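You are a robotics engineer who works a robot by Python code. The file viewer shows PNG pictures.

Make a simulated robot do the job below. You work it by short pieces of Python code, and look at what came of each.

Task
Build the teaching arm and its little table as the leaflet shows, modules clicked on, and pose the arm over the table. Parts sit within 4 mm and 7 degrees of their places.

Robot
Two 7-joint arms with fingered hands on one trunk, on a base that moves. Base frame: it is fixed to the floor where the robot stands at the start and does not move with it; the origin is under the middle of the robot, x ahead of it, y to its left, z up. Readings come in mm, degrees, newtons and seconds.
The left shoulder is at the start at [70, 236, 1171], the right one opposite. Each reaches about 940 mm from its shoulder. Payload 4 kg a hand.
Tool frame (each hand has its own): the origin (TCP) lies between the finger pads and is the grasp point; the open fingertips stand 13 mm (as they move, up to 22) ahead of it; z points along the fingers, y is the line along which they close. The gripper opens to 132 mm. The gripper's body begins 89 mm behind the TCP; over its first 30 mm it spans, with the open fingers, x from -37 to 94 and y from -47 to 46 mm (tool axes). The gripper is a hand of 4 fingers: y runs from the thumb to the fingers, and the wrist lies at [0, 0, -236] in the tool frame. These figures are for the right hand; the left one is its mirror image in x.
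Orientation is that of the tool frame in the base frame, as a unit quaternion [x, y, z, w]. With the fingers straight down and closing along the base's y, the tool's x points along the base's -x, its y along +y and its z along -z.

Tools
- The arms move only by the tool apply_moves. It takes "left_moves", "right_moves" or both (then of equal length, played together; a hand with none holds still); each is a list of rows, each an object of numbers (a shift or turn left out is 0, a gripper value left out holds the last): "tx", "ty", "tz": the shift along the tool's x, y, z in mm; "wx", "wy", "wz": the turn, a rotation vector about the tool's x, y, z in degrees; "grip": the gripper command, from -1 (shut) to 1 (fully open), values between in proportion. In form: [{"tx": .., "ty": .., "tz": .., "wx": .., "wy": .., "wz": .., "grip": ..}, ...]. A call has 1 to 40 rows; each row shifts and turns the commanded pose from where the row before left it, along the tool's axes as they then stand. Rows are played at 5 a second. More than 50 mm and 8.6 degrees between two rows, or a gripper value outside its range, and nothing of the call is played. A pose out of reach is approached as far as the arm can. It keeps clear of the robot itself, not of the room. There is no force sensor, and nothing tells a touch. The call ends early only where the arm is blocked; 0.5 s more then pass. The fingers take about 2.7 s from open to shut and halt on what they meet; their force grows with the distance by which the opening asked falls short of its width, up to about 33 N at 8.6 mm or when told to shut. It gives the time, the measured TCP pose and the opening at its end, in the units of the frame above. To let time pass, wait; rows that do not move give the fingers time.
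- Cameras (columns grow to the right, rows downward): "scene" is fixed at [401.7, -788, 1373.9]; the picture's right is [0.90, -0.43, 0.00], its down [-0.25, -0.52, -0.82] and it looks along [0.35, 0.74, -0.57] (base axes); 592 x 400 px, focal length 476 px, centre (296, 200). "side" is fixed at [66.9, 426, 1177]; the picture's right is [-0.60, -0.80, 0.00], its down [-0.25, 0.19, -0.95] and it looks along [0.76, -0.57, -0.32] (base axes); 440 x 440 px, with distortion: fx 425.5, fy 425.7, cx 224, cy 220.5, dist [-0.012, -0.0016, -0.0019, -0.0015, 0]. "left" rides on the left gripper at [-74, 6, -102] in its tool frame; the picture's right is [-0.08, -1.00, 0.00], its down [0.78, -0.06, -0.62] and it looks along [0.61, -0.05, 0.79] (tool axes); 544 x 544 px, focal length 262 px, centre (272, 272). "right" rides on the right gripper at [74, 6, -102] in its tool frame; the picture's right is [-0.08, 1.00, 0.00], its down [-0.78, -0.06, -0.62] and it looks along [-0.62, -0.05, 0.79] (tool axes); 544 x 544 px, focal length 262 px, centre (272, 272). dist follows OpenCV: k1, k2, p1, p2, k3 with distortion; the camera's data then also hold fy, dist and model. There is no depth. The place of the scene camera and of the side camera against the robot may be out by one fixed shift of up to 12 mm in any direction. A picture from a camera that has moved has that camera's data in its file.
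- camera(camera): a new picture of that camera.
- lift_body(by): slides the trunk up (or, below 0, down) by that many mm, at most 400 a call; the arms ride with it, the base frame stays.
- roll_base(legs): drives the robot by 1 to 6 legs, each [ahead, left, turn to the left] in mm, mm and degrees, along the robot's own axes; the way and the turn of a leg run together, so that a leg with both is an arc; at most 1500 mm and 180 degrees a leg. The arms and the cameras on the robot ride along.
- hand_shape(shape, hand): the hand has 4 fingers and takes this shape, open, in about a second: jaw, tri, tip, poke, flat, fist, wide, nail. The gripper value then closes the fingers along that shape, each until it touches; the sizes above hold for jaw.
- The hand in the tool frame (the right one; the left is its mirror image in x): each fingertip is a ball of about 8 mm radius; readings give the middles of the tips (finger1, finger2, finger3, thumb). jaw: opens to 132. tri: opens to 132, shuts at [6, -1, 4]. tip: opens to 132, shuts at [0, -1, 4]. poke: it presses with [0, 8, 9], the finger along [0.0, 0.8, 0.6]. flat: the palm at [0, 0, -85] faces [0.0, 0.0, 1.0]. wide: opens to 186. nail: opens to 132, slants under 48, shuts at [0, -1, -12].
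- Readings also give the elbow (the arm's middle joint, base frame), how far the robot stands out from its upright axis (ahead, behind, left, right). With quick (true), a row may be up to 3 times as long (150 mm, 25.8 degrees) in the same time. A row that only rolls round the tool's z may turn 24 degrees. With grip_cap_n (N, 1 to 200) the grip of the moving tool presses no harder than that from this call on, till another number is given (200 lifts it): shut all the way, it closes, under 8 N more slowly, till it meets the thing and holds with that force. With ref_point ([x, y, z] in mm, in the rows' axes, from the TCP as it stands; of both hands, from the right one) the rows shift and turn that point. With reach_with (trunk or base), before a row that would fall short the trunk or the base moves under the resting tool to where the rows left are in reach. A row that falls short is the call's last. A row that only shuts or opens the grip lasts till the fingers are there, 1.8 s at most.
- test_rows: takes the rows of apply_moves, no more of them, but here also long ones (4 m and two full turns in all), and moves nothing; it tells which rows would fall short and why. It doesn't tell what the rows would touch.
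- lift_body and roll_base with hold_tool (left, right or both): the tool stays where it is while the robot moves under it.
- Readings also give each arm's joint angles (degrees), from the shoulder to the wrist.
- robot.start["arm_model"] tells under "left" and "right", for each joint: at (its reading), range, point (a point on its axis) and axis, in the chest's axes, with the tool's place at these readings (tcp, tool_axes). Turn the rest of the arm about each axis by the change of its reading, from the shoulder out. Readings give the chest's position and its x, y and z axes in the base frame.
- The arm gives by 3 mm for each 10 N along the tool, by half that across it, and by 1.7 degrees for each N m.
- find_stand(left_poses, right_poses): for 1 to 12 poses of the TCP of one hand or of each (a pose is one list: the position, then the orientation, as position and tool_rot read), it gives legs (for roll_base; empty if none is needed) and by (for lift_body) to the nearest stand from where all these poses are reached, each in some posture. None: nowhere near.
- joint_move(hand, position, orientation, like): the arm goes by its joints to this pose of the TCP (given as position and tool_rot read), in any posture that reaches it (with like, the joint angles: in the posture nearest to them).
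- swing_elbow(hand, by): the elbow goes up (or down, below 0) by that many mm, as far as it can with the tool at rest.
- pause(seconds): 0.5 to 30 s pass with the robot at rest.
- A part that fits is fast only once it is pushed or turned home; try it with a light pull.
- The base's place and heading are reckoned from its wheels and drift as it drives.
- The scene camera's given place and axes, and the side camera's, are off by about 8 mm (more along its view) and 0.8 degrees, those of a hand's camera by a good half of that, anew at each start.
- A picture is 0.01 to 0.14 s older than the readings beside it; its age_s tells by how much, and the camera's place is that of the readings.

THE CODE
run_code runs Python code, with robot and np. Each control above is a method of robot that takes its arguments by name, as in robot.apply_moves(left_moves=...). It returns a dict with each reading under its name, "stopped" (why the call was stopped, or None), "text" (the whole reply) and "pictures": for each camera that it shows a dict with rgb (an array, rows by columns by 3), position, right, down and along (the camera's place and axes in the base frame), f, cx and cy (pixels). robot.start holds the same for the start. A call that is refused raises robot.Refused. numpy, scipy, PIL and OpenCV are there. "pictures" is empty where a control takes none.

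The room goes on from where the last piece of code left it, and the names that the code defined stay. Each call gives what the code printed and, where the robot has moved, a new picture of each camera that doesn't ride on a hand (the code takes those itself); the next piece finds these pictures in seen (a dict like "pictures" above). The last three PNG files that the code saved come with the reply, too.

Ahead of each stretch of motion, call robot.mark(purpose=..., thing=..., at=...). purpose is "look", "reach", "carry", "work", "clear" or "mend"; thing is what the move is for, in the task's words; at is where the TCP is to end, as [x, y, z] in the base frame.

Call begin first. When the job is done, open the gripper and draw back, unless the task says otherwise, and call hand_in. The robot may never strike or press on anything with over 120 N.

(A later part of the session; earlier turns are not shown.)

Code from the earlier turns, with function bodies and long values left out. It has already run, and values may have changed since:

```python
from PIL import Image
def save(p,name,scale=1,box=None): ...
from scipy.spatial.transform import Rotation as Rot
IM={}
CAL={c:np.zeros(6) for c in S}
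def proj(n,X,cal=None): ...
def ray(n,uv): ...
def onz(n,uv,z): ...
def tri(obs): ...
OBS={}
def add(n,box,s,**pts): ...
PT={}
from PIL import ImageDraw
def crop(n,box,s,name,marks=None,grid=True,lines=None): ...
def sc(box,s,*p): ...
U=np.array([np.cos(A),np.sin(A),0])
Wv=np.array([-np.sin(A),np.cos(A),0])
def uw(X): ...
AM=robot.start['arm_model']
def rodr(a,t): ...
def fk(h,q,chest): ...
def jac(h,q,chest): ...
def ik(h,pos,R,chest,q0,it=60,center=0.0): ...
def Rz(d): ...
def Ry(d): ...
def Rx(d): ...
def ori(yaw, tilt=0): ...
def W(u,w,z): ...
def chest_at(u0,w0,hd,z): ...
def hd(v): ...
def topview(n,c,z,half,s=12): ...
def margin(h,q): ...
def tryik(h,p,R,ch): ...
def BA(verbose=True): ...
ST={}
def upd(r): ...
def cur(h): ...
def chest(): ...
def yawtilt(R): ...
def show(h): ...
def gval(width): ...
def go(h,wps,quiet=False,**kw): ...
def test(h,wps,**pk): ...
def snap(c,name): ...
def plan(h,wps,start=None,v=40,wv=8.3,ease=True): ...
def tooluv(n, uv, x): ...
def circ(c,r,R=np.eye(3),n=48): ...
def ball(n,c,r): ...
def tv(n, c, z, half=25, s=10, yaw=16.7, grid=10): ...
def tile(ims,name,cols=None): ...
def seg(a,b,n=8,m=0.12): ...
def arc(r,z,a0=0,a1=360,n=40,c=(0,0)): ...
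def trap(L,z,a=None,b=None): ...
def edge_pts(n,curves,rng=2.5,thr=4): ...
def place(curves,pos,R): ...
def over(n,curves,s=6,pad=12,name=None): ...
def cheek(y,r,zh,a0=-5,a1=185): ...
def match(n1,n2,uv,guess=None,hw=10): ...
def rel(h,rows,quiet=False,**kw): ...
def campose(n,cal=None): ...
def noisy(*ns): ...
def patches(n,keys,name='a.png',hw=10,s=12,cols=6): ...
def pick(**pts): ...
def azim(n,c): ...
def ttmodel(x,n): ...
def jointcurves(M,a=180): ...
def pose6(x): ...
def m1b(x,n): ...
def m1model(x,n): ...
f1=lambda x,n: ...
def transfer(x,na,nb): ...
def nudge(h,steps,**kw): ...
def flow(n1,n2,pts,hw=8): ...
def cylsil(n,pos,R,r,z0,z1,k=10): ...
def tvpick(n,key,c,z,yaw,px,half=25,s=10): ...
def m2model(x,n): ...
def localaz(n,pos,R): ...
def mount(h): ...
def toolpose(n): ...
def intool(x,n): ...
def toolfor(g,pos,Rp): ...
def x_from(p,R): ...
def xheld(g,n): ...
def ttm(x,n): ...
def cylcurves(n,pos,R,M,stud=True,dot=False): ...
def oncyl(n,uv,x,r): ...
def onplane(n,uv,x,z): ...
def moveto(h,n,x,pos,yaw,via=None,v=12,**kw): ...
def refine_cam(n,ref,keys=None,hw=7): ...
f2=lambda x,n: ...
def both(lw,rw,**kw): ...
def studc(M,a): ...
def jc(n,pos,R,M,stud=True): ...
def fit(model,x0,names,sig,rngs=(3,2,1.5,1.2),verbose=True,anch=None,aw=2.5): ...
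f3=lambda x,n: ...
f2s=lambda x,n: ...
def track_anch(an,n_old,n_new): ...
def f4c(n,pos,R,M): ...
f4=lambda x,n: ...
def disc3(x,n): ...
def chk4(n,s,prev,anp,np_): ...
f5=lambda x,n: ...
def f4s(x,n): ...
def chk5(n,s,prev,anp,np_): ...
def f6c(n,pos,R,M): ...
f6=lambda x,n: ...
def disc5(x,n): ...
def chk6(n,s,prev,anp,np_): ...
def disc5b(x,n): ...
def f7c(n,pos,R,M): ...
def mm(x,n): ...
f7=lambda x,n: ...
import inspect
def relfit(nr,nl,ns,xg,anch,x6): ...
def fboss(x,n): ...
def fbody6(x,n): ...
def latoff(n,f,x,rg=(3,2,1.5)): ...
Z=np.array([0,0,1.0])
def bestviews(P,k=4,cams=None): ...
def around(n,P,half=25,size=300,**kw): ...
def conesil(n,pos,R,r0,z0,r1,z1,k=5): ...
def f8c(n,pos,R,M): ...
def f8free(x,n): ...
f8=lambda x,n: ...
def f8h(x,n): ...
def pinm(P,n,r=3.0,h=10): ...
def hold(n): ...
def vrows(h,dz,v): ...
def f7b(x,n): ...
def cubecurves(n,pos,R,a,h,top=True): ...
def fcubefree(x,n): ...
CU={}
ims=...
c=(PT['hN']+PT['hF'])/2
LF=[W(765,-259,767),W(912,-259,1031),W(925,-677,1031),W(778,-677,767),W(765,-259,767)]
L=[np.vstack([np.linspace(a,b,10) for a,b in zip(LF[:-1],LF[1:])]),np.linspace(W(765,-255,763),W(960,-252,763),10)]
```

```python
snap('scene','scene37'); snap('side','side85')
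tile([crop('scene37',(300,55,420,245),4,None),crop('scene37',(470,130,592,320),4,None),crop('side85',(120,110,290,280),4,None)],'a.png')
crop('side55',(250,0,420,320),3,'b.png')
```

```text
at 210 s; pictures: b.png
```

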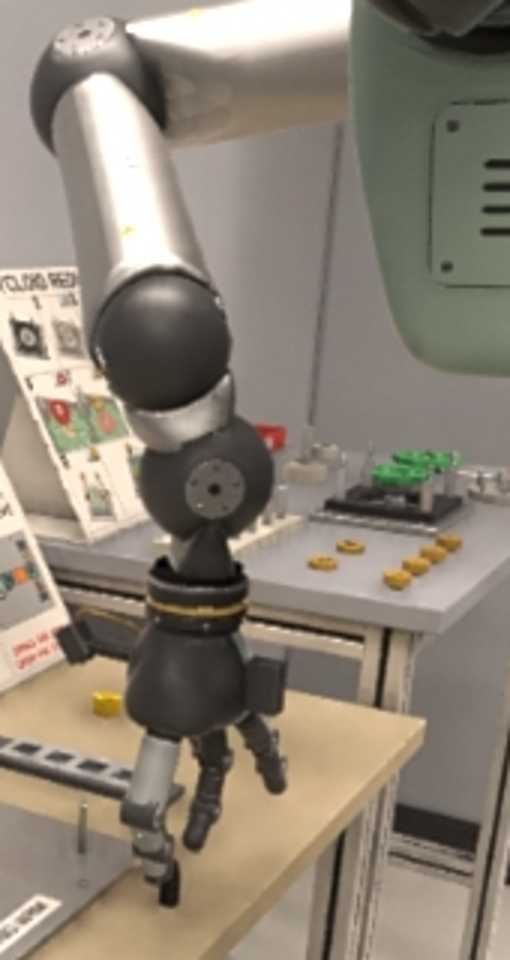

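```python
tile([crop('scene37',(300,55,420,245),4,None),crop('scene37',(470,130,592,320),4,None),crop('side85',(120,110,270,280),4,None)],'a.png')
q55=np.array([86.0, -6.3, -127.6, 120.7, -58.8, -21.6, -57.0]); ch55=(np.array([310.4,-194.1,1300.6]),chest()[1])
p,R,P_,Ax=fk('right',q55,ch55); print(np.round([uw(a) for a in P_]),uw(p)); print(np.round(Ax,2))
print([np.round(R.T@(a-p)).tolist() for a in P_[4:]])
im=crop('side55',(250,0,420,320),3,None,marks=list(P_)+[p]); im.save('b.png')
for a in P_[3:]: print(np.linalg.norm(proj('side55',a+Z*10)-proj('side55',a))*3/10,'px/mm')
```

```text
[[ 310. -436. 1301.]
 [ 311. -509. 1302.]
 [ 414. -496. 1294.]
 [ 651. -441. 1258.]
 [ 499. -254. 1111.]
 [ 475. -270. 1038.]
 [ 475. -271.  983.]] [ 475.7 -271.3  801.8]
[[ 0.3 -0.9  0. ]
 [-0.1 -0.  -1. ]
 [ 0.9  0.4 -0.1]
 [-0.2  0.6  0.8]
 [ 0.6  0.7 -0.4]
 [-0.8  0.6 -0. ]
 [ 0.  -0.  -1. ]]
[[24.0, -16.0, -309.0], [-0.0, -0.0, -236.0], [0.0, -0.0, -181.0]]
1.5750474345223606 px/mm
1.8613045718521988 px/mm
1.7453732196264071 px/mm
1.6606500252021383 px/mm
at 210 s; pictures: a.png, b.png
```

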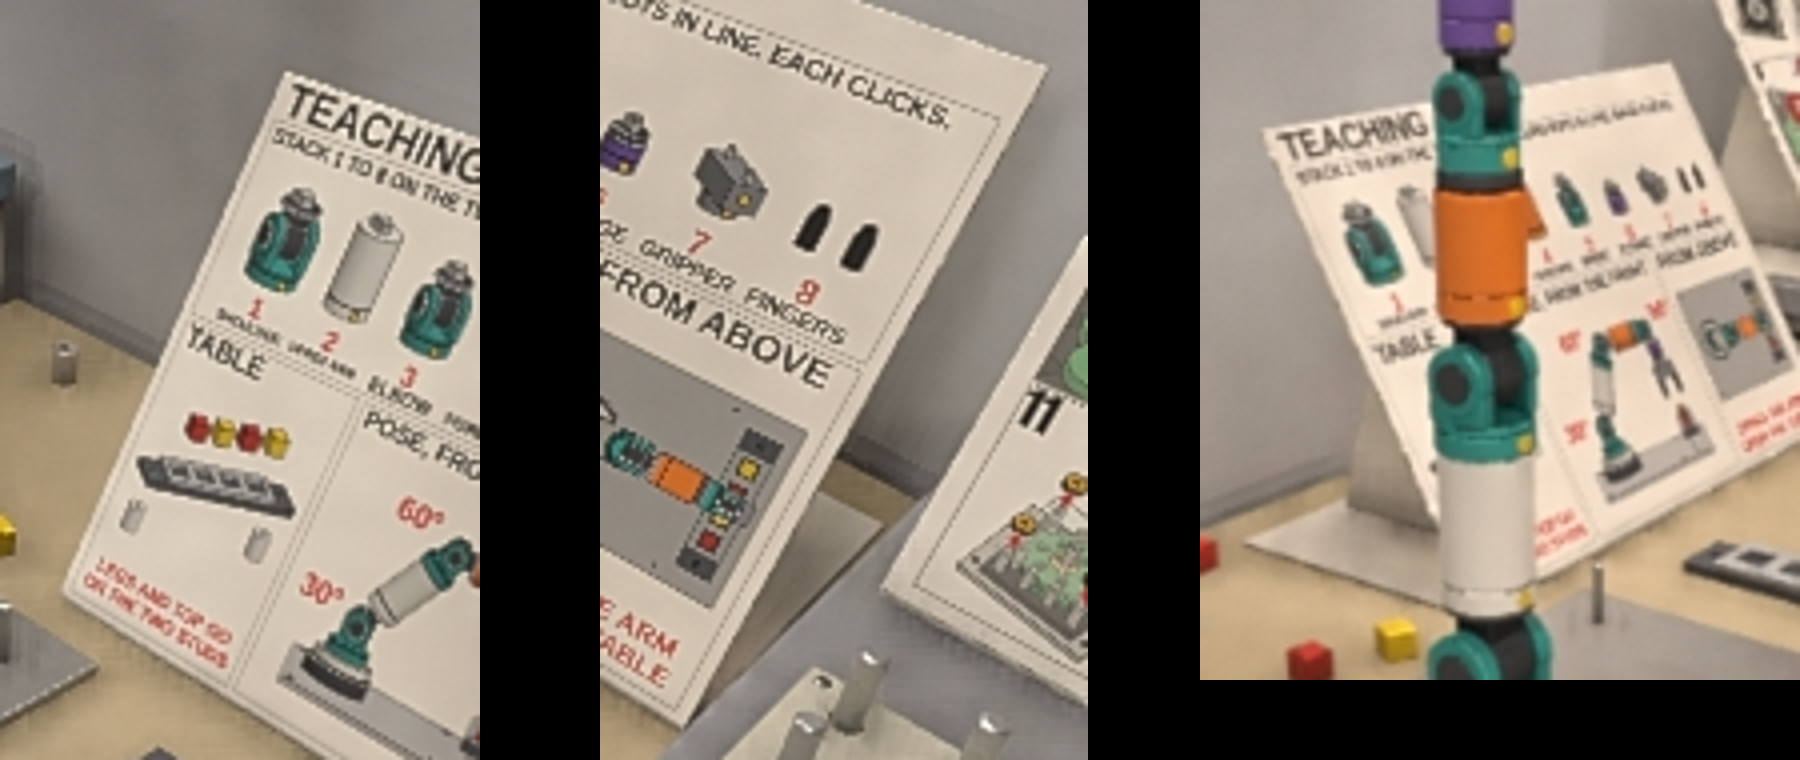

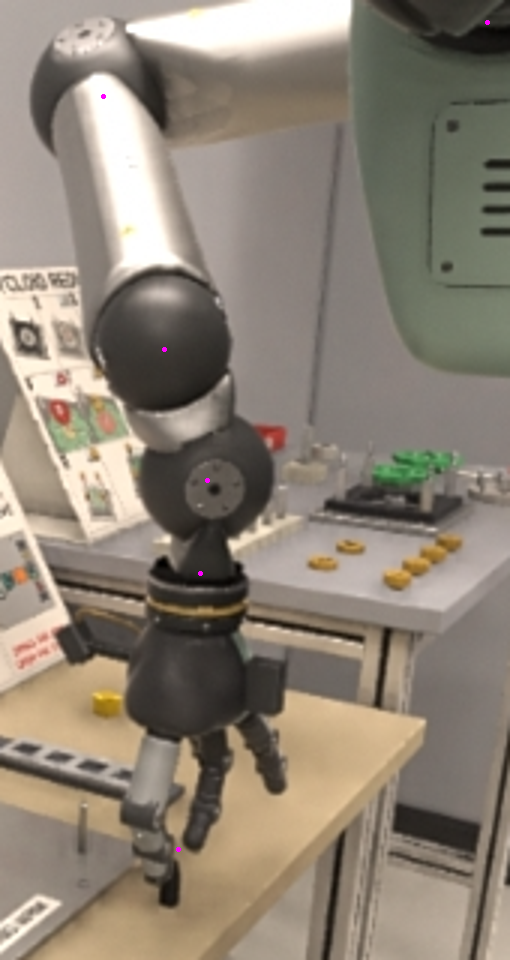

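```python
TL=tri({'scene37':np.array([300+285/4,55+71/4]),'side85':np.array([120+(1262-1200)/4,110+129/4])})
TR=tri({'scene37':np.array([470+(1047-600)/4,130+67/4]),'side85':np.array([120+(1671-1200)/4,110+62/4])})
BL=onz('scene37',np.array([300+62/4,55+595/4]),765); BR=onz('scene37',np.array([470+(683-600)/4,130+727/4]),765)
print(uw(TL),uw(TR),uw(BL),uw(BR))
QW=np.array([U,Wv,Z])
def sd_box(X,lo,hi):
    c=(np.array(lo)+hi)/2; h=(np.array(hi)-lo)/2; d=np.abs(X-c)-h
    return np.linalg.norm(np.maximum(d,0),axis=1)+np.minimum(d.max(1),0)
_o=uw(BL); _e1=uw(BR)-_o; _Wd=np.linalg.norm(_e1); _e1/=_Wd; _e2=uw(TL)-_o; _e2-=_e1*(_e1@_e2); _Hd=np.linalg.norm(_e2); _e2/=_Hd; _e3=np.cross(_e1,_e2)
if _e3[0]<0: _e3=-_e3
STACK=[((626,-107,760),(626,-107,1125),22),((612,-107,1150),(612,-107,1180),14),((640,-107,1150),(640,-107,1180),14)]
def sd_caps(X,a,b,r):
    a=np.array(a,float); b=np.array(b,float); t=np.clip((X-a)@(b-a)/((b-a)@(b-a)),0,1); return np.linalg.norm(X-a-t[:,None]*(b-a),axis=1)-r
def envd(Xb):
    X=Xb@QW.T; Y=(X-_o)@np.array([_e1,_e2,_e3]).T
    return dict(stack=np.min([sd_caps(X,*c) for c in STACK],0),
      tt=np.maximum(np.hypot(X[:,0]-626,X[:,1]+107)-43,X[:,2]-804),
      leaf=np.minimum(sd_box(Y,(-3,0,-1),(_Wd+3,_Hd+2,5)),sd_box(Y,(60,0,0),(_Wd-60,_Hd-60,150))),
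      wall=1003-X[:,0], blue=np.minimum(sd_box(X,(380,30,700),(1000,600,862)),sd_box(X,(500,70,700),(1000,600,935))),
      grey=sd_box(X,(400,-1500,700),(1000,-715,900)), table=np.minimum(sd_box(X,(433,-700,700),(1000,25,762)),sd_box(X,(516,-321,700),(737,-47,769))))
def handsph(h,op=34):
    a=op/2+9; k=44+op*0.2
    S=[(0,0,-181,32),(0,0,-150,38),(0,0,-118,47),(50,6,-118,18),(78,6,-107,19)]
    for s in (1,-1): S+=[(0,s*35,-85,14),(0,s*k,-45,13),(0,s*(a+14),-16,11),(0,s*a,4,9)]
    for x in (23,-23): S+=[(x,35,-85,12),(x,70,-50,12),(x,88,-28,11),(x,102,-11,9),(x,80,3,9)]
    S=np.array(S,float)
    if h=='left': S[:,0]*=-1
    return S
def clear(h,p,R,P_,op=34,skip=()):
    S=handsph(h,op); X=[p+S[:,:3]@R.T]; rr=[S[:,3]]; nm=['hand%d'%i for i in range(len(S))]
    for (i,j,r_,k,n_) in [(1,3,46,8,'upper'),(3,4,37,9,'fore'),(4,5,39,3,'wrist')]:
        X.append(np.linspace(P_[i],P_[j],k)); rr.append(np.full(k,r_)); nm+=[n_]*k
    X=np.vstack(X); rr=np.concatenate(rr); out={}
    for k,d in envd(X).items():
        if k in skip: continue
        d=d-rr; i=int(np.argmin(d)); out[k]=(round(float(d[i])),nm[i])
    return out
BASE0=np.array(ST['robot x, y, heading']); CH0=chest()
def chestat(turn,z,shift=(0,0)):
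    c0=np.array([BASE0[0],BASE0[1],0]); t=c0+Rz(turn)@(CH0[0]-c0)+shift[0]*U+shift[1]*Wv; t[2]=z
    return t,Rz(turn)@CH0[1]
p,R=cur('right'); q=np.array(ST['right_joint angles']); print(clear('right',p,R,fk('right',q,chest())[2]))
print(uw(np.r_[BASE0[:2],0]),uw(CH0[0]))
```

```text
[ 918.3 -252.4 1027.2] [ 929.2 -672.1 1025.8] [ 769.4 -257.5  765. ] [ 780.7 -675.7  765. ]
{'stack': (6, 'hand8'), 'tt': (345, 'hand12'), 'leaf': (295, 'hand17'), 'wall': (279, 'hand4'), 'blue': (260, 'hand12'), 'grey': (539, 'upper'), 'table': (380, 'hand12')}
[ 239.4 -281.2    0. ] [ 242.6 -275.1 1439.6]
at 210 s; pictures: none, as the robot has not moved
```

```python
import time
PART=dict(L1=W(777.8,-39.5,776),L2=W(941.5,-76.1,776),red1=W(789.8,-148.7,775),yel1=W(773.8,-197.1,775),red2=W(953.3,-209.8,775),yel2=W(676.3,-541.8,775))
CY=dict(red1=-8.8,yel1=-22.5,red2=0.7,yel2=-18.5)
def oriR(yaw,tilt,roll=0): return ori(yaw,tilt)@Rot.from_rotvec(np.radians([roll,0,0])).as_matrix()
qnom=np.array([80,15,-115,100,-50,-20,-70.])
def evalp(h,tip,R,ch,q0=None,op=34):
    p=tip-R[:,2]*4.3
    q,e,P_=ik(h,p,R,ch,qnom if q0 is None else q0,it=50,center=3)
    if e>1: return None
    c=clear(h,p,R,P_,op); m=np.minimum(q-AM[h]['_lo'],AM[h]['_hi']-q)
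    return q,c,m,P_
def score(o):
    q,c,m,P_=o
    return min([v[0]+(25 if k=='table' else 0) for k,v in c.items()]+[m.min()*3,(q[1]+12)*3,(q[3]-25)*2])
t0=time.time(); RES={}
for turn in (0,20,35):
  for zc in (1100,1200):
    ch=chestat(turn,zc)
    for k in ['red2','L2','L1']:
        best=[]
        yaws=[16.7+CY[k]+90*i for i in (0,1,2,3)] if k in CY else [16.7+a for a in (0,45,90,135,180,210,240,270,315)]
        for yaw in yaws:
            for tilt in (-45,-30,-15,0,15,30):
                for roll in ((-15,0,15) if k=='red2' else (0,)):
                    R=oriR(yaw,tilt,roll); S=handsph('right'); p=PART[k]-R[:,2]*4.3
                    d=envd(p+S[:,:3]@R.T)
                    if min((v-S[:,3]).min()+(8 if kk=='table' else 0) for kk,v in d.items())<5: continue
                    q0=qnom.copy(); q0[6]=np.clip(((196.7+turn-yaw-70+180)%360)-180,-160,160)
                    o=evalp('right',PART[k],R,ch,q0)
                    if o: best.append((round(score(o)),round(yaw-16.7),tilt,roll,np.round(o[0]).astype(int).tolist(),min(((v,kk) for kk,v in o[1].items() if kk!='table'))))
        best.sort(reverse=True); RES[turn,zc,k]=best
        print(turn,zc,k,best[:2])
print(time.time()-t0)
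```

```text
0 1100 red2 [(-19, 1, 15, 0, [96, -18, -124, 30, -65, 21, 56], ((3, 'wrist'), 'leaf'))]
0 1100 L2 []
0 1100 L1 [(-20, 240, -15, 0, [102, -19, -113, 63, -56, 15, -151], ((27, 'fore'), 'stack')), (-30, 270, -15, 0, [110, -22, -131, 63, -33, 35, -167], ((29, 'hand4'), 'blue'))]
0 1200 red2 []
0 1200 L2 []
0 1200 L1 [(-28, 240, -15, 0, [90, -21, -118, 55, -52, 10, -156], ((32, 'fore'), 'stack'))]
20 1100 red2 [(3, 1, 15, 0, [100, 22, -114, 71, -69, 2, 71], ((3, 'wrist'), 'leaf'))]
20 1100 L2 [(12, 45, 15, 0, [97, 7, -113, 53, -62, 13, 26], ((12, 'hand21'), 'blue'))]
20 1100 L1 [(25, 270, -15, 0, [113, 7, -130, 87, -38, 21, -163], ((29, 'hand4'), 'blue')), (25, 240, -15, 0, [103, 10, -112, 88, -59, 4, -140], ((34, 'hand4'), 'blue'))]
20 1200 red2 [(3, 1, 15, 0, [89, 20, -114, 64, -62, -4, 67], ((3, 'wrist'), 'leaf'))]
20 1200 L2 [(12, 45, 15, 0, [86, 4, -114, 44, -56, 9, 22], ((12, 'hand21'), 'blue'))]
20 1200 L1 [(25, 240, -15, 0, [92, 8, -116, 81, -53, -3, -145], ((34, 'hand4'), 'blue')), (22, 270, -15, 0, [102, 3, -136, 81, -31, 15, -165], ((29, 'hand4'), 'blue'))]
35 1100 red2 [(3, 1, 15, 0, [104, 47, -115, 88, -72, -5, 76], ((3, 'wrist'), 'leaf'))]
35 1100 L2 [(14, 135, -15, 0, [101, 9, -128, 49, -77, 18, -61], ((14, 'hand4'), 'wall')), (12, 45, 15, 0, [100, 34, -112, 76, -63, 4, 34], ((12, 'hand21'), 'blue'))]
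35 1100 L1 [(25, 240, -15, 0, [104, 32, -112, 103, -62, -3, -134], ((34, 'hand4'), 'blue')), (19, 210, -15, 0, [105, 26, -113, 102, -68, -5, -100], ((19, 'hand10'), 'blue'))]
35 1200 red2 [(3, 1, 15, 0, [91, 45, -115, 83, -62, -10, 73], ((3, 'wrist'), 'leaf'))]
35 1200 L2 [(14, 135, -15, 0, [89, 6, -128, 39, -71, 15, -62], ((14, 'hand4'), 'wall')), (12, 45, 15, 0, [89, 32, -113, 70, -55, 0, 31], ((12, 'hand21'), 'blue'))]
35 1200 L1 [(25, 240, -15, 0, [93, 30, -116, 97, -54, -10, -139], ((34, 'hand4'), 'blue')), (19, 210, -15, 0, [93, 24, -115, 95, -62, -14, -104], ((19, 'hand10'), 'blue'))]
4.345320463180542
at 210 s; pictures: none, as the robot has not moved
```

```python
def handsph(h,op=30):
    a=op/2+9; k=44+op*0.2
    S=[(0,0,-181,32),(0,0,-150,38),(0,0,-118,47),(50,6,-118,18),(78,6,-107,19)]
    for s in (1,-1): S+=[(0,s*35,-85,14),(0,s*k,-45,13),(0,s*(a+14),-16,11),(0,s*a,4,9)]
    for x in (23,-23): S+=[(x,35,-85,12),(x,70,-50,12),(x,88,-28,11),(x,101,-10,8.5)]
    S=np.array(S,float)
    if h=='left': S[:,0]*=-1
    return S
def search(h,k,ch,turn,yaws,tilts,rolls,tip=None):
    best=[]; tip=PART[k] if tip is None else tip
    for yaw in yaws:
        for tilt in tilts:
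            for roll in rolls:
                R=oriR(yaw,tilt,roll); S=handsph(h); p=tip-R[:,2]*4.3
                d=envd(p+S[:,:3]@R.T)
                if min((v-S[:,3]).min()+(8 if kk=='table' else 0) for kk,v in d.items())<7: continue
                q0=qnom.copy(); q0[6]=np.clip(((196.7+turn-yaw-70+180)%360)-180,-160,160)
                o=evalp(h,tip,R,ch,q0,op=30)
                if o: best.append((round(score(o)),round(yaw-16.7),tilt,roll,np.round(o[0]).astype(int).tolist(),min(((v,kk) for kk,v in o[1].items() if kk!='table')),o[1]['table'][0]))
    best.sort(reverse=True); return best
for turn in (0,15,30):
  for zc in (1120,1220):
    ch=chestat(turn,zc)
    for k in ['red2','L2','L1']:
        yaws=[16.7+CY[k]+90*i for i in (0,1,2,3)] if k in CY else [16.7+a for a in range(0,360,30)]
        b=search('right',k,ch,turn,yaws,(-45,-37,-30,-20,-10,0,10,20,30,37),(-30,-20,-10,0,10,20,30) if k=='red2' else (0,))
        print(turn,zc,k); [print('    ',x) for x in b[:3]]
```

```text
0 1120 red2
     (1, 1, 20, 0, [93, -12, -112, 41, -65, 2, 57], ((10, 'wrist'), 'leaf'), 4)
0 1120 L2
     (12, 60, 37, 0, [85, -5, -102, 48, -41, 6, -1], ((12, 'wrist'), 'leaf'), 3)
     (-7, 60, 30, 0, [88, -14, -108, 35, -47, 16, 0], ((18, 'hand10'), 'wall'), 5)
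     (-28, 180, -45, 0, [79, -21, -93, 41, -55, -46, -130], ((43, 'hand10'), 'blue'), -1)
0 1120 L1
     (25, 240, -37, 0, [93, -1, -110, 87, -38, -14, -154], ((25, 'hand2'), 'tt'), 3)
     (20, 240, -30, 0, [95, -5, -109, 81, -45, -7, -152], ((32, 'hand2'), 'tt'), 5)
     (19, 240, -45, 0, [90, 4, -112, 93, -27, -21, -159], ((19, 'hand2'), 'tt'), -1)
0 1220 red2
     (-17, 1, 20, 0, [81, -18, -117, 26, -57, 2, 51], ((10, 'wrist'), 'leaf'), 4)
0 1220 L2
     (1, 60, 37, 0, [75, -12, -107, 32, -33, 10, -8], ((12, 'wrist'), 'leaf'), 3)
     (-30, 180, -45, 0, [62, -22, -87, 32, -27, -53, -161], ((43, 'hand10'), 'blue'), -1)
     (-30, 60, 30, 0, [79, -22, -137, 23, -25, 29, 18], ((18, 'hand10'), 'wall'), 5)
0 1220 L1
     (24, 240, -37, 0, [83, -4, -118, 79, -27, -16, -161], ((25, 'hand2'), 'tt'), 3)
     (19, 240, -45, 0, [82, 0, -121, 83, -15, -21, -165], ((19, 'hand2'), 'tt'), -1)
     (13, 90, 30, 0, [77, -7, -103, 59, -46, 7, -23], ((13, 'hand16'), 'tt'), -1)
15 1120 red2
     (10, 1, 20, 0, [97, 15, -112, 69, -66, -5, 70], ((10, 'wrist'), 'leaf'), 4)
     (1, 1, 10, 0, [97, 9, -116, 55, -68, 11, 63], ((1, 'wrist'), 'leaf'), 4)
15 1120 L2
     (23, 180, -45, 0, [92, -4, -114, 64, -65, -33, -94], ((43, 'hand10'), 'blue'), -1)
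     (22, 180, -37, 0, [93, -5, -114, 59, -65, -22, -98], ((43, 'hand10'), 'blue'), 3)
     (18, 180, -30, 0, [94, -6, -115, 53, -65, -11, -102], ((31, 'hand4'), 'wall'), 5)
15 1120 L1
     (30, 240, -20, 0, [99, 7, -111, 87, -54, -2, -143], ((42, 'wrist'), 'stack'), 5)
     (30, 240, -30, 0, [96, 14, -110, 96, -47, -14, -145], ((32, 'hand2'), 'tt'), 5)
     (25, 240, -10, 0, [101, -2, -115, 75, -60, 12, -145], ((25, 'hand4'), 'blue'), 5)
15 1220 red2
     (10, 1, 20, 0, [85, 13, -112, 61, -59, -11, 65], ((10, 'wrist'), 'leaf'), 4)
     (1, 1, 10, 0, [86, 6, -117, 45, -62, 7, 59], ((1, 'wrist'), 'leaf'), 4)
15 1220 L2
     (18, 60, 30, 0, [80, 11, -106, 56, -39, 1, 3], ((18, 'hand10'), 'wall'), 5)
     (16, 180, -45, 0, [79, -7, -116, 53, -54, -38, -103], ((43, 'hand10'), 'blue'), -1)
     (14, 60, 20, 0, [82, -1, -113, 38, -49, 13, 3], ((14, 'hand10'), 'wall'), 5)
15 1220 L1
     (30, 240, -20, 0, [88, 5, -116, 79, -47, -8, -149], ((43, 'hand4'), 'blue'), 5)
     (30, 240, -30, 0, [86, 11, -116, 88, -37, -18, -152], ((32, 'hand2'), 'tt'), 5)
     (25, 240, -37, 0, [85, 15, -119, 93, -26, -25, -156], ((25, 'hand2'), 'tt'), 3)
30 1120 red2
     (10, 1, 20, 0, [100, 40, -114, 87, -68, -11, 78], ((10, 'wrist'), 'leaf'), 4)
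     (1, 1, 10, 0, [101, 36, -116, 77, -69, 3, 71], ((1, 'wrist'), 'leaf'), 4)
30 1120 L2
     (30, 180, -30, 0, [99, 17, -118, 76, -67, -16, -90], ((31, 'hand4'), 'wall'), 5)
     (28, 180, -37, 0, [98, 17, -118, 80, -68, -25, -85], ((43, 'hand10'), 'blue'), 3)
     (24, 180, -45, 0, [97, 15, -120, 82, -70, -35, -79], ((43, 'hand10'), 'blue'), -1)
30 1120 L1
     (30, 240, -20, 0, [100, 28, -112, 102, -57, -9, -137], ((43, 'hand4'), 'blue'), 5)
     (30, 240, -30, 0, [96, 35, -110, 110, -50, -21, -140], ((32, 'hand2'), 'tt'), 5)
     (28, 150, 37, 0, [94, 22, -116, 64, -56, 50, -68], ((28, 'hand10'), 'blue'), 3)
30 1220 red2
     (10, 1, 20, 0, [88, 37, -114, 80, -59, -17, 74], ((10, 'wrist'), 'leaf'), 4)
     (1, 1, 10, 0, [89, 34, -115, 70, -61, -1, 69], ((1, 'wrist'), 'leaf'), 4)
30 1220 L2
     (30, 180, -30, 0, [87, 15, -118, 67, -60, -22, -94], ((31, 'hand4'), 'wall'), 5)
     (28, 180, -37, 0, [86, 15, -119, 70, -60, -31, -91], ((43, 'hand10'), 'blue'), 3)
     (24, 180, -45, 0, [84, 13, -120, 72, -61, -41, -86], ((43, 'hand10'), 'blue'), -1)
30 1220 L1
     (30, 240, -20, 0, [89, 26, -116, 95, -48, -15, -143], ((43, 'hand4'), 'blue'), 5)
     (30, 240, -30, 0, [87, 32, -117, 102, -37, -26, -148], ((32, 'hand2'), 'tt'), 5)
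     (28, 150, 37, 0, [84, 16, -120, 52, -49, 50, -72], ((28, 'hand10'), 'blue'), 3)
at 210 s; pictures: none, as the robot has not moved
```

```python
STUD=dict(N=W(554,-286.6,0),F=W(701.7,-284.8,0)); mid=(STUD['N']+STUD['F'])/2; axT=(STUD['F']-STUD['N'])/np.linalg.norm(STUD['F']-STUD['N']); print(hd(axT))
POCK=[mid+axT*s for s in (-45,-15,15,45)]
def sc(h,tip,yaw,tilt,roll,ch,turn):
    R=oriR(16.7+yaw,tilt,roll); q0=qnom.copy(); q0[6]=np.clip(((180+turn-yaw-70+180)%360)-180,-160,160)
    o=evalp(h,tip,R,ch,q0,op=30)
    if not o: return -99,None
    q,c,m,P_=o
    return min([v[0] for k,v in c.items() if k!='table']+[m.min()*3,(q[1]+12)*3,(q[3]-25)*2]),o
for turn in (15,25):
  for zc in (1200,1270):
    ch=chestat(turn,zc); print('==',turn,zc)
    for k,pl in [('L1',STUD['N']+800*Z),('L2',STUD['F']+800*Z),('red1',POCK[0]+812*Z),('yel1',POCK[3]+812*Z),('red2',POCK[2]+812*Z),('yel2',POCK[1]+812*Z)]:
        out=[]
        yaws=[CY[k]+90*i for i in range(4)] if k in CY else range(0,360,30)
        for tilt in (-35,-25,-15,0,15,22,30):
          for roll in ((0,4,-4) if k=='red2' else (0,)):
            pls=max((sc('right',pl,y,tilt,roll,ch,turn)[0],y) for y in ((0.7,180.7) if k in CY else (0,90,150,180,210,240)))
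            for yaw in yaws:
                s,o=sc('right',PART[k],yaw,tilt,roll,ch,turn)
                if s>0: out.append((round(min(s,pls[0])),round(s),round(yaw),tilt,roll,'place',round(pls[0]),pls[1]))
        out.sort(reverse=True); print(k,out[:4])
```

```text
17.398221380147636
== 15 1200
L1 [(38, 38, 240, -25, 0, 'place', 39, 0), (34, 34, 240, -15, 0, 'place', 40, 0), (27, 27, 240, -35, 0, 'place', 39, 0), (20, 20, 210, -15, 0, 'place', 40, 0)]
L2 [(18, 18, 60, 30, 0, 'place', 41, 90), (15, 15, 180, -35, 0, 'place', 26, 210), (14, 14, 60, 22, 0, 'place', 41, 90), (6, 6, 60, 15, 0, 'place', 42, 90)]
red1 [(31, 45, -9, 0, 0, 'place', 31, 180.7), (29, 41, -9, -15, 0, 'place', 29, 0.7), (24, 24, -9, 15, 0, 'place', 51, 180.7), (21, 21, -9, -25, 0, 'place', 28, 0.7)]
yel1 [(25, 25, -22, 15, 0, 'place', 40, 180.7), (21, 21, 158, -15, 0, 'place', 36, 180.7), (21, 21, -22, 0, 0, 'place', 46, 180.7), (19, 19, 68, 0, 0, 'place', 46, 180.7)]
red2 [(22, 22, 1, 22, 4, 'place', 51, 180.7), (20, 20, 1, 15, 4, 'place', 55, 180.7), (17, 17, 1, 30, 4, 'place', 35, 180.7), (9, 9, 1, 22, 0, 'place', 50, 180.7)]
yel2 [(50, 53, 72, 15, 0, 'place', 50, 180.7), (48, 48, 72, 22, 0, 'place', 51, 180.7), (41, 41, 162, 0, 0, 'place', 44, 180.7), (40, 40, 72, 0, 0, 'place', 44, 180.7)]
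== 15 1270
L1 [(38, 38, 240, -25, 0, 'place', 39, 0), (32, 32, 240, -15, 0, 'place', 40, 0), (27, 27, 240, -35, 0, 'place', 39, 0), (20, 20, 210, -15, 0, 'place', 40, 0)]
L2 [(18, 18, 60, 30, 0, 'place', 41, 90), (13, 13, 60, 22, 0, 'place', 41, 90), (4, 4, 30, 30, 0, 'place', 41, 90), (2, 2, 180, -35, 0, 'place', 30, 210)]
red1 [(45, 45, -9, 0, 0, 'place', 51, 180.7), (30, 30, -9, -15, 0, 'place', 31, 180.7), (24, 24, -9, 15, 0, 'place', 59, 180.7), (16, 16, 81, 30, 0, 'place', 62, 180.7)]
yel1 [(25, 25, -22, 15, 0, 'place', 40, 180.7), (21, 21, 158, -15, 0, 'place', 45, 180.7), (21, 21, -22, 0, 0, 'place', 57, 180.7), (20, 20, -22, 22, 0, 'place', 28, 0.7)]
red2 [(22, 22, 1, 22, 4, 'place', 51, 180.7), (20, 20, 1, 15, 4, 'place', 66, 180.7), (17, 17, 1, 30, 4, 'place', 35, 180.7), (9, 9, 1, 22, 0, 'place', 51, 180.7)]
yel2 [(57, 57, 72, 15, 0, 'place', 59, 180.7), (53, 62, 162, 0, 0, 'place', 53, 180.7), (53, 60, 72, 0, 0, 'place', 53, 180.7), (48, 48, 72, 22, 0, 'place', 60, 180.7)]
== 25 1200
L1 [(38, 38, 240, -25, 0, 'place', 39, 0), (31, 34, 240, -15, 0, 'place', 31, 90), (27, 27, 240, -35, 0, 'place', 39, 0), (26, 26, 150, 30, 0, 'place', 57, 180)]
L2 [(19, 19, 180, -25, 0, 'place', 39, 0), (18, 18, 60, 30, 0, 'place', 41, 90), (15, 42, 180, -35, 0, 'place', 15, 180), (14, 14, 60, 22, 0, 'place', 41, 90)]
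red1 [(29, 41, -9, -15, 0, 'place', 29, 0.7), (28, 39, -9, -25, 0, 'place', 28, 0.7), (28, 31, -9, -35, 0, 'place', 28, 0.7), (24, 24, -9, 15, 0, 'place', 37, 180.7)]
yel1 [(25, 25, -22, 15, 0, 'place', 40, 180.7), (23, 23, 248, 22, 0, 'place', 25, 180.7), (21, 21, 158, -15, 0, 'place', 30, 0.7), (21, 21, -22, 0, 0, 'place', 40, 180.7)]
red2 [(22, 22, 1, 22, 4, 'place', 51, 180.7), (20, 20, 1, 15, 4, 'place', 51, 180.7), (17, 17, 1, 30, 4, 'place', 35, 180.7), (9, 9, 1, 22, 0, 'place', 47, 180.7)]
yel2 [(48, 48, 72, 22, 0, 'place', 49, 180.7), (43, 43, 72, 15, 0, 'place', 47, 180.7), (39, 39, 72, 30, 0, 'place', 50, 180.7), (30, 30, 162, 15, 0, 'place', 47, 180.7)]
== 25 1270
L1 [(38, 38, 240, -25, 0, 'place', 39, 0), (34, 34, 240, -15, 0, 'place', 40, 0), (27, 27, 240, -35, 0, 'place', 39, 0), (26, 26, 150, 30, 0, 'place', 69, 180)]
L2 [(30, 42, 180, -35, 0, 'place', 30, 210), (19, 19, 180, -25, 0, 'place', 39, 0), (18, 18, 60, 30, 0, 'place', 41, 90), (14, 14, 60, 22, 0, 'place', 41, 90)]
red1 [(34, 45, -9, 0, 0, 'place', 34, 180.7), (29, 41, -9, -15, 0, 'place', 29, 0.7), (28, 39, -9, -25, 0, 'place', 28, 0.7), (24, 24, -9, 15, 0, 'place', 60, 180.7)]
yel1 [(25, 25, -22, 15, 0, 'place', 40, 180.7), (23, 23, 248, 22, 0, 'place', 25, 180.7), (21, 21, 158, -15, 0, 'place', 42, 180.7), (21, 21, -22, 0, 0, 'place', 55, 180.7)]
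red2 [(22, 22, 1, 22, 4, 'place', 51, 180.7), (20, 20, 1, 15, 4, 'place', 66, 180.7), (17, 17, 1, 30, 4, 'place', 35, 180.7), (9, 9, 1, 22, 0, 'place', 51, 180.7)]
yel2 [(57, 57, 72, 15, 0, 'place', 60, 180.7), (48, 48, 72, 22, 0, 'place', 62, 180.7), (45, 62, 162, 0, 0, 'place', 45, 180.7), (45, 60, 72, 0, 0, 'place', 45, 180.7)]
at 210 s; pictures: none, as the robot has not moved
```

```python
ql=np.array(ST['left_joint angles']); pl,Rl=cur('left'); print(ql,AM['left']['_lo'],AM['left']['_hi'])
for pos in [(659,139,1091),(620,160,1091)]:
  for yaw,tilt in [(95,-35),(95,-20),(95,-10),(110,-20),(80,-20),(80,-10),(95,0)]:
    q=ql.copy(); s=''
    for turn,zc in [(0,1440),(12,1440),(25,1440),(25,1350),(25,1270)]:
        q,e,P_=ik('left',W(*pos),ori(yaw,tilt),chestat(turn,zc),q,center=2)
        m=np.minimum(q-AM['left']['_lo'],AM['left']['_hi']-q); s+=f' | e{e:.0f} m{m.min():.0f}(J{m.argmin()+1})'
    print(pos,yaw,tilt,s,np.round(q).astype(int).tolist(),np.round(uw(P_[3])))
def sim(h,wps,ch,q0,start=None,op=30,every=1,verbose=True):
    rows,poses=plan(h,wps,start=start); q=np.array(q0,float); worst={}; out=[]
    for i,(p,R) in enumerate(poses):
        q,e,P_=ik(h,p,R,ch,q,center=1.0,it=40); c=clear(h,p,R,P_,op)
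        for k,v in c.items():
            if k not in worst or v[0]<worst[k][0]: worst[k]=(v[0],v[1],i)
        out.append(np.r_[q,e])
    out=np.array(out)
    if verbose: print(len(rows),'rows; err',out[:,7].max().round(1),'qmin',out[:,:7].min(0).round().astype(int).tolist(),'qmax',out[:,:7].max(0).round().astype(int).tolist(),'\n   ',{k:v for k,v in worst.items() if v[0]<60})
    return q,poses[-1]
def O(yaw,tilt=0,roll=0): return oriR(16.7+yaw,tilt,roll)
def tcp(tip,R,back=0,up=0): return tip-R[:,2]*(4.3+back)+up*Z
ch=chestat(25,1270)
R1=O(240,-30); st=(W(680,-290,950),O(200,-10))
q,e,_=ik('right',*st,ch,qnom,center=2)
wps=[(W(760,-170,880),O(225,-22),None),(tcp(PART['L1'],R1,0,45),R1,None),(tcp(PART['L1'],R1),None,None)]
q,st=sim('right',wps,ch,q,st)
wps=[(tcp(PART['L1'],R1,0,55),None,None),(W(740,-190,850),O(225,-30),None),(W(660,-280,860),O(215,-30),None),(tcp(STUD['N']+830*Z,O(210,-30)),O(210,-30),None),(tcp(STUD['N']+783*Z,O(210,-30)),None,None)]
q,st=sim('right',wps,ch,q,st)
```

```text
[ 120.2   72.8 -143.8   92.2  -61.    42.2  -83.8] [ -66.  -23. -147.    2.  -84. -115. -172.] [170. 147. 147. 144.  84. 115. 172.]
(659, 139, 1091) 95 -35  | e0 m15(J5) | e0 m17(J5) | e0 m18(J5) | e0 m14(J5) | e0 m13(J5) [119, 27, -132, 70, -71, 68, -88] [ 399.  217. 1404.]
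(659, 139, 1091) 95 -20  | e0 m13(J5) | e0 m15(J5) | e0 m15(J5) | e0 m9(J5) | e0 m5(J5) [118, 31, -119, 79, -79, 46, -82] [ 383.  229. 1405.]
(659, 139, 1091) 95 -10  | e0 m11(J5) | e0 m13(J5) | e0 m14(J5) | e0 m8(J5) | e0 m8(J5) [122, 30, -120, 87, -76, 38, -74] [ 377.  222. 1424.]
(659, 139, 1091) 110 -20  | e0 m15(J5) | e0 m18(J5) | e0 m17(J5) | e0 m10(J5) | e0 m6(J5) [116, 37, -111, 85, -78, 39, -64] [ 357.  253. 1386.]
(659, 139, 1091) 80 -20  | e0 m11(J5) | e0 m13(J5) | e0 m13(J5) | e0 m8(J5) | e0 m5(J5) [121, 23, -128, 74, -79, 53, -100] [ 409.  197. 1422.]
(659, 139, 1091) 80 -10  | e0 m10(J5) | e0 m12(J5) | e0 m13(J5) | e0 m7(J5) | e0 m8(J5) [124, 27, -124, 84, -76, 41, -90] [ 389.  207. 1433.]
(659, 139, 1091) 95 0  | e0 m8(J5) | e0 m11(J5) | e0 m12(J5) | e0 m6(J5) | e0 m7(J5) [124, 28, -119, 93, -77, 29, -68] [ 379.  213. 1435.]
(620, 160, 1091) 95 -35  | e0 m10(J5) | e0 m14(J5) | e0 m15(J5) | e0 m10(J5) | e0 m7(J5) [120, 34, -130, 75, -77, 64, -93] [ 366.  242. 1400.]
(620, 160, 1091) 95 -20  | e0 m8(J5) | e0 m13(J5) | e0 m14(J5) | e0 m7(J5) | e0 m7(J5) [123, 37, -123, 87, -77, 46, -81] [ 344.  249. 1412.]
(620, 160, 1091) 95 -10  | e0 m6(J5) | e0 m11(J5) | e0 m12(J5) | e0 m6(J5) | e0 m6(J5) [124, 37, -120, 93, -78, 35, -75] [ 340.  247. 1420.]
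(620, 160, 1091) 110 -20  | e0 m10(J5) | e0 m15(J5) | e0 m16(J5) | e0 m8(J5) | e0 m8(J5) [120, 43, -116, 92, -76, 40, -64] [ 317.  269. 1394.]
(620, 160, 1091) 80 -20  | e0 m6(J5) | e0 m10(J5) | e0 m11(J5) | e0 m6(J5) | e0 m7(J5) [125, 30, -130, 82, -77, 51, -99] [ 371.  223. 1430.]
(620, 160, 1091) 80 -10  | e0 m6(J5) | e0 m10(J5) | e0 m12(J5) | e0 m6(J5) | e0 m6(J5) [125, 34, -123, 91, -78, 38, -91] [ 352.  235. 1429.]
(620, 160, 1091) 95 0  | e0 m4(J5) | e0 m9(J5) | e0 m11(J5) | e0 m5(J5) | e0 m5(J5) [126, 36, -119, 100, -79, 27, -68] [ 343.  239. 1430.]
11 rows; err 0.0 qmin [77, 25, -114, 92, -72, -28, -158] qmax [105, 45, -108, 135, -34, -14, -91] 
    {'stack': (38, 'wrist', 8), 'tt': (32, 'hand2', 10), 'leaf': (9, 'hand20', 4), 'blue': (48, 'hand11', 8), 'table': (5, 'hand8', 10)}
15 rows; err 23.8 qmin [10, 26, -132, 95, -72, -93, -155] qmax [88, 55, -66, 143, -37, -26, -81] 
    {'stack': (38, 'wrist', 0), 'tt': (44, 'hand11', 3), 'leaf': (-3, 'hand16', 5), 'blue': (48, 'hand11', 0), 'table': (5, 'hand8', 14)}
at 210 s; pictures: none, as the robot has not moved
```

```python
SMALL={k:(uw(v)[:2],13,779.5) for k,v in PART.items() if k in CY}
SMALL.update(L1=(uw(PART['L1'])[:2],9,785),L2=(uw(PART['L2'])[:2],9,785),sN=(uw(STUD['N'])[:2],4,805),sF=(uw(STUD['F'])[:2],4,805))
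def smalld(X,skip=()):
    X=X@QW.T; return np.min([np.maximum(np.hypot(*(X[:,:2]-c).T)-r_,X[:,2]-zt) for k,(c,r_,zt) in SMALL.items() if k not in skip]+[np.full(len(X),999.)],0)
def pathcost(h,poses,ch,q0,op=30,held=14,skip=(),detail=False,want=30):
    q=np.array(q0,float); cost=0; worst={}; Qs=[]; S=handsph(h,op)
    for i,(p,R) in enumerate(poses):
        q,e,P_=ik(h,p,R,ch,q,center=1.0,it=30); Qs.append(q)
        c=clear(h,p,R,P_,op)
        X=np.vstack([p+S[:,:3]@R.T,p+R[:,2]*5]); rr=np.r_[S[:,3],held]
        c['small']=(round(float((smalld(X,skip)-rr).min())),'')
        m=np.minimum(q-AM[h]['_lo'],AM[h]['_hi']-q); c['joint']=(round(float(m.min()*3)),'J%d'%(m.argmin()+1)); c['ikerr']=(round(40-e*5),'')
        for k,v in c.items():
            if k not in worst or v[0]<worst[k][0]: worst[k]=(v[0],v[1],i)
            w_=want if k not in('table',) else 3
            if k in('small',): w_=18
            cost+=max(0,w_-v[0])**2
    if detail: return cost,worst,np.array(Qs)
    return cost
def interp(A,B,n):
    rv=Rot.from_matrix(A[1].T@B[1]).as_rotvec()
    return [(A[0]+(B[0]-A[0])*s,A[1]@Rot.from_rotvec(rv*s).as_matrix()) for s in np.arange(1,n+1)/n]
def bez(a,b,c1,c2,n,ease=True):
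    """a,b: (uw pos, yaw, tilt, roll) as 6-vectors; c1,c2 control points"""
    out=[]
    for s in np.arange(1,n+1)/n:
        x=(1-s)**3*a+3*(1-s)**2*s*c1+3*(1-s)*s*s*c2+s**3*b; out.append((W(*x[:3]),O(*x[3:])))
    return out
def optpath(h,a,b,ch,q0,iters=150,n=9,seed=0,skip=(),init=None,**kw):
    a=np.array(a,float); b=np.array(b,float); rng=np.random.default_rng(seed)
    c=np.array([a+(b-a)/3,a+(b-a)*2/3]) if init is None else np.array(init,float)
    def F(c):
        ps=bez(a,b,c[0],c[1],n); pts=np.array([W(*a[:3])]+[p for p,R in ps]); L=np.linalg.norm(np.diff(pts,axis=0),axis=1).sum()
        Rs=[O(*a[3:])]+[R for p,R in ps]; A=sum(np.degrees(Rot.from_matrix(x.T@y).magnitude()) for x,y in zip(Rs[:-1],Rs[1:]))
        return pathcost(h,ps,ch,q0,skip=skip,**kw)+1.5*L+3*A
    f=F(c); sg=np.array([30,30,30,18,7,0])
    for i in range(iters):
        c2=c+rng.normal(size=(2,6))*sg*(rng.random((2,6))<0.45)*(1.0 if i<iters*0.6 else 0.4); f2=F(c2)
        if f2<f: c,f=c2,f2
    cost,worst,Qs=pathcost(h,bez(a,b,c[0],c[1],20),ch,q0,skip=skip,detail=True,**kw)
    print('ctrl',np.round(c).astype(int).tolist(),'f',round(f),{k:v for k,v in worst.items() if v[0]<40},'qend',Qs[-1].round().astype(int).tolist())
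    return c,Qs[-1]
def X6(tip,yaw,tilt=0,roll=0,up=0): return np.r_[uw(tcp(tip,O(yaw,tilt,roll),0,up)),yaw,tilt,roll]
for y in (100,120,140,160,180):
    for t in (-35,-25): 
        s,o=sc('right',STUD['N']+783*Z,y,t,0,ch,25); print(y,t,round(s),None if o is None else (o[0].round().astype(int).tolist(),{k:v for k,v in o[1].items() if v[0]<50}))
for y in (210,225,240,255):
    for t in (-35,-28): 
        s,o=sc('right',PART['L1'],y,t,0,ch,25); print('L1',y,t,round(s),None if o is None else (o[0].round().astype(int).tolist(),{k:v for k,v in o[1].items() if v[0]<50}))
```

```text
100 -35 15 ([86, -6, -131, 107, -79, 6, 37], {'stack': (16, 'fore'), 'tt': (49, 'hand2'), 'table': (5, 'hand8')})
100 -25 21 ([86, 4, -128, 116, -77, -5, 38], {'stack': (34, 'fore'), 'table': (5, 'hand8')})
120 -35 -3 ([86, -13, -134, 112, -81, -2, 31], {'stack': (33, 'fore'), 'table': (5, 'hand8')})
120 -25 19 ([87, -3, -131, 120, -78, -11, 29], {'table': (5, 'hand8')})
140 -35 -21 ([85, -19, -138, 118, -83, -11, 27], {'stack': (36, 'fore'), 'table': (5, 'hand8')})
140 -25 14 ([87, -7, -134, 124, -79, -19, 20], {'table': (5, 'hand8')})
160 -35 -99 None
160 -25 4 ([86, -11, -138, 129, -81, -30, 12], {'table': (5, 'hand8')})
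180 -35 -99 None
180 -25 -99 None
L1 210 -35 -29 ([80, 13, -118, 91, -46, -44, -113], {'stack': (-29, 'wrist'), 'tt': (25, 'hand2'), 'blue': (27, 'hand10'), 'table': (4, 'hand20')})
L1 210 -28 -6 ([81, 12, -116, 87, -51, -34, -113], {'stack': (-6, 'wrist'), 'tt': (33, 'hand2'), 'blue': (25, 'hand10'), 'table': (5, 'hand8')})
L1 225 -35 1 ([81, 20, -121, 95, -31, -38, -136], {'stack': (1, 'wrist'), 'tt': (25, 'hand2'), 'blue': (40, 'hand11'), 'table': (4, 'hand20')})
L1 225 -28 12 ([82, 18, -118, 91, -41, -30, -133], {'stack': (12, 'wrist'), 'tt': (33, 'hand2'), 'blue': (38, 'hand10'), 'table': (5, 'hand8')})
L1 240 -35 27 ([82, 25, -123, 95, -22, -28, -156], {'stack': (37, 'wrist'), 'tt': (27, 'hand2'), 'blue': (49, 'hand12'), 'table': (4, 'hand20')})
L1 240 -28 34 ([83, 21, -120, 91, -33, -22, -151], {'stack': (39, 'wrist'), 'tt': (34, 'hand2'), 'blue': (48, 'hand11'), 'table': (5, 'hand8')})
L1 255 -35 17 ([87, 23, -133, 92, -12, -14, -166], {'tt': (44, 'hand2'), 'table': (4, 'hand20')})
L1 255 -28 14 ([84, 23, -122, 89, -28, -12, -167], {'tt': (47, 'hand2'), 'table': (5, 'hand8')})
at 210 s; pictures: none, as the robot has not moved
```

```python
t0=time.time()
for y in (60,90,105,120,150,180,210,240):
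    s,o=sc('right',STUD['N']+783*Z,y,-20,0,ch,25); s2,o2=sc('right',STUD['F']+783*Z,y,-35,0,ch,25)
    print(y,round(s),None if o is None else (o[0].round().astype(int).tolist(),{k:v for k,v in o[1].items() if v[0]<50}),'| far',round(s2),None if o2 is None else o2[0].round().astype(int).tolist())
S0=np.array([690,-280,950,180,0,0.]); q,e,_=ik('right',W(*S0[:3]),O(*S0[3:]),ch,qnom,center=2); print(q.round(),e)
hL1=X6(PART['L1'],240,-20,0,38); hN=X6(STUD['N']+832*Z,100,-20); hL2=X6(PART['L2'],180,-35,0,38); hF=X6(STUD['F']+832*Z,200,-35)
c1,q=optpath('right',S0,hL1,ch,q,skip=('L1',)); print(time.time()-t0)
c2,q=optpath('right',hL1,hN,ch,q,skip=('L1','sN'),iters=200); print(time.time()-t0)
```

```text
60 24 ([84, 20, -122, 116, -71, -2, 60], {'stack': (24, 'wrist'), 'table': (5, 'hand8')}) | far 15 [87, 10, -132, 75, -79, 25, 27]
90 28 ([86, 11, -125, 119, -75, -7, 43], {'stack': (30, 'wrist'), 'table': (5, 'hand8')}) | far 1 [87, 5, -132, 85, -82, 10, 14]
105 24 ([86, 7, -127, 121, -76, -11, 34], {'stack': (47, 'fore'), 'table': (5, 'hand8')}) | far -36 [89, 3, -134, 92, -80, 3, 9]
120 21 ([86, 4, -129, 123, -77, -16, 26], {'table': (5, 'hand8')}) | far -44 [89, 3, -135, 99, -81, -6, 4]
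150 19 ([87, -2, -134, 129, -78, -27, 10], {'table': (5, 'hand8')}) | far 8 [89, 3, -138, 112, -81, -27, -8]
180 18 ([85, -2, -139, 134, -78, -42, -12], {'table': (5, 'hand8')}) | far 5 [84, 14, -137, 122, -82, -53, -32]
210 18 ([79, 17, -134, 138, -76, -60, -58], {'table': (5, 'hand8')}) | far 21 [78, 54, -137, 130, -2, -63, -156]
240 13 ([68, 53, -123, 140, -36, -57, -157], {'table': (5, 'hand8')}) | far -99 None
[ 106.   46. -112.  129.  -75.    3.  -73.] 4.28424552348541e-06
ctrl [[719, -200, 906, 200, -7, 0], [748, -121, 862, 220, -13, 0]] f 620 {'stack': (32, 'wrist', 13), 'leaf': (31, 'hand16', 9), 'small': (39, '', 18), 'joint': (28, 'J5', 0)} qend [85, 19, -112, 88, -49, -15, -148]
24.443479776382446
ctrl [[779, -182, 917, 242, -34, 0], [589, -299, 855, 112, -28, 0]] f 997 {'stack': (30, 'hand10', 7), 'leaf': (24, 'hand20', 4), 'joint': (12, 'J5', 8)} qend [96, 7, -126, 127, -72, -3, 42]
49.04617404937744
at 210 s; pictures: none, as the robot has not moved
```

```python
TOPc=(PT['hN']+PT['hF'])/2; TOPc[2]=771
for turn in (10,14,18,22):
  for zc in (1150,1200,1250):
    ch=chestat(turn,zc); f=lambda tip,ys,t,r=0: max((round(sc('right',tip,y,t,r,ch,turn)[0]),y) for y in ys)
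    print(turn,zc,'L1',f(PART['L1'],(240,),-20),'N',f(STUD['N']+783*Z,(180,200,220),-20),f(STUD['N']+783*Z,(90,110),-20),'L2',f(PART['L2'],(170,180,190),-33),'F',f(STUD['F']+783*Z,(180,200,215),-33),'top',f(TOPc,(180,),0),f(mid+800*Z,(180,),0),
      'y2',f(PART['yel2'],(161.5,),-15),f(POCK[3]+812*Z,(180,),-15),'r1',f(PART['red1'],(-9,),0),f(POCK[2]+812*Z,(0,),0),'y1',f(PART['yel1'],(-22,),10),f(POCK[1]+812*Z,(0,),10),'r2',f(PART['red2'],(1,),20,4),f(POCK[0]+812*Z,(0,),20,4))
```

```text
10 1150 L1 (35, 240) N (-99, 220) (28, 90) L2 (12, 190) F (31, 200) top (30, 180) (43, 180) y2 (18, 161.5) (35, 180) r1 (38, -9) (26, 0) y1 (23, -22) (27, 0) r2 (22, 1) (11, 0)
10 1200 L1 (31, 240) N (10, 200) (24, 90) L2 (7, 190) F (34, 200) top (44, 180) (47, 180) y2 (34, 161.5) (39, 180) r1 (34, -9) (26, 0) y1 (23, -22) (27, 0) r2 (22, 1) (24, 0)
10 1250 L1 (26, 240) N (26, 220) (24, 90) L2 (-2, 190) F (34, 200) top (60, 180) (53, 180) y2 (52, 161.5) (44, 180) r1 (29, -9) (26, 0) y1 (23, -22) (27, 0) r2 (22, 1) (23, 0)
14 1150 L1 (43, 240) N (-99, 220) (29, 90) L2 (24, 190) F (23, 200) top (21, 180) (41, 180) y2 (11, 161.5) (33, 180) r1 (41, -9) (26, 0) y1 (23, -22) (18, 0) r2 (22, 1) (-99, 0)
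14 1200 L1 (43, 240) N (12, 180) (26, 90) L2 (24, 190) F (34, 200) top (36, 180) (46, 180) y2 (27, 161.5) (37, 180) r1 (45, -9) (26, 0) y1 (23, -22) (27, 0) r2 (22, 1) (17, 0)
14 1250 L1 (42, 240) N (23, 200) (25, 90) L2 (19, 190) F (34, 200) top (54, 180) (53, 180) y2 (45, 161.5) (42, 180) r1 (45, -9) (26, 0) y1 (23, -22) (27, 0) r2 (22, 1) (24, 0)
18 1150 L1 (43, 240) N (-99, 220) (34, 110) L2 (32, 180) F (19, 180) top (12, 180) (35, 180) y2 (5, 161.5) (27, 180) r1 (41, -9) (26, 0) y1 (23, -22) (8, 0) r2 (22, 1) (-99, 0)
18 1200 L1 (43, 240) N (6, 180) (27, 90) L2 (28, 180) F (32, 200) top (28, 180) (45, 180) y2 (21, 161.5) (34, 180) r1 (45, -9) (26, 0) y1 (23, -22) (21, 0) r2 (22, 1) (9, 0)
18 1250 L1 (43, 240) N (20, 200) (26, 90) L2 (24, 190) F (34, 200) top (47, 180) (52, 180) y2 (40, 161.5) (41, 180) r1 (45, -9) (26, 0) y1 (23, -22) (27, 0) r2 (22, 1) (24, 0)
22 1150 L1 (43, 240) N (-99, 220) (32, 90) L2 (38, 180) F (18, 180) top (4, 180) (25, 180) y2 (-99, 161.5) (17, 180) r1 (42, -9) (26, 0) y1 (23, -22) (-99, 0) r2 (22, 1) (-99, 0)
22 1200 L1 (43, 240) N (-99, 220) (28, 90) L2 (38, 180) F (25, 200) top (21, 180) (38, 180) y2 (16, 161.5) (30, 180) r1 (45, -9) (26, 0) y1 (23, -22) (13, 0) r2 (22, 1) (-99, 0)
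22 1250 L1 (43, 240) N (18, 180) (28, 90) L2 (38, 180) F (34, 200) top (40, 180) (51, 180) y2 (35, 161.5) (39, 180) r1 (45, -9) (26, 0) y1 (23, -22) (27, 0) r2 (22, 1) (17, 0)
at 210 s; pictures: none, as the robot has not moved
```

```python
robot.mark(purpose='clear',thing='teaching arm',at=list(W(700,-250,1140)))
wps=[(W(665,-108,1168),None,None,22),(W(700,-125,1172),None,None),(W(705,-190,1160),None,None),(W(700,-250,1140),None,None)]
sim('right',wps,chest(),ST['right_joint angles'],op=44)
rows=[dict(grip=gval(44))]+plan('right',wps)[0]
print(robot.test_rows(right_moves=rows)['text'][:100])
r=upd(robot.apply_moves(right_moves=rows,grip_cap_n=200)); show('right')
robot.mark(purpose='reach',thing='table leg',at=list(PART['L1']))
r=upd(robot.roll_base(legs=[[0,0,16]],hold_tool='both')); show('right'); show('left'); print(ST['robot x, y, heading'])
```

```text
7 rows; err 0.0 qmin [112, -16, -114, 81, -67, 17, -84] qmax [114, 6, -107, 102, -65, 27, -75] 
    {'stack': (8, 'hand12', 0)}
every row is in reach
right fingertips at the last pose, as now bent (base frame): [[788.0, -114.0, 
right t 213.5 stopped None uw [ 701.5 -252.6 1140.2] yaw/tilt/roll [-163.45, -0.0, 0.0] w 42.8 
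  q [111.2, 6.5, -112.6, 102.7, -65.9, 16.0, -83.6] elbow [ 640.8 -521.3 1555.7] chest z 1440.1 
  tips [[23.4, 102.9, -11.8], [-0.5, 30.0, 5.5], [-22.9, 101.2, -10.6], [0.3, -30.8, 4.1]]
right t 216.3 stopped None uw [ 700.3 -253.7 1138.8] yaw/tilt/roll [-163.45, -0.13, -0.1] w 42.8 
  q [113.0, 27.0, -116.0, 118.2, -67.1, 10.7, -74.2] elbow [ 700.2 -522.9 1555.2] chest z 1441.5 
  tips [[23.4, 102.9, -11.8], [-0.5, 30.0, 5.5], [-22.9, 101.2, -10.6], [0.3, -30.8, 4.1]]
left t 216.3 stopped None uw [ 659.2  138.8 1091.1] yaw/tilt/roll [95.07, -35.03, -0.18] w 110.0 
  q [105.9, 45.1, -134.3, 80.4, -52.4, 50.6, -79.4] elbow [ 415.4  262.7 1492.6] chest z 1441.5 
  tips [[-23.1, 102.0, -10.2], [0.0, 63.0, 6.0], [23.3, 103.4, -11.9], [-0.4, -64.9, 4.3]]
[306.6, -196.0, 33.5]
at 216 s; pictures: scene, side
```

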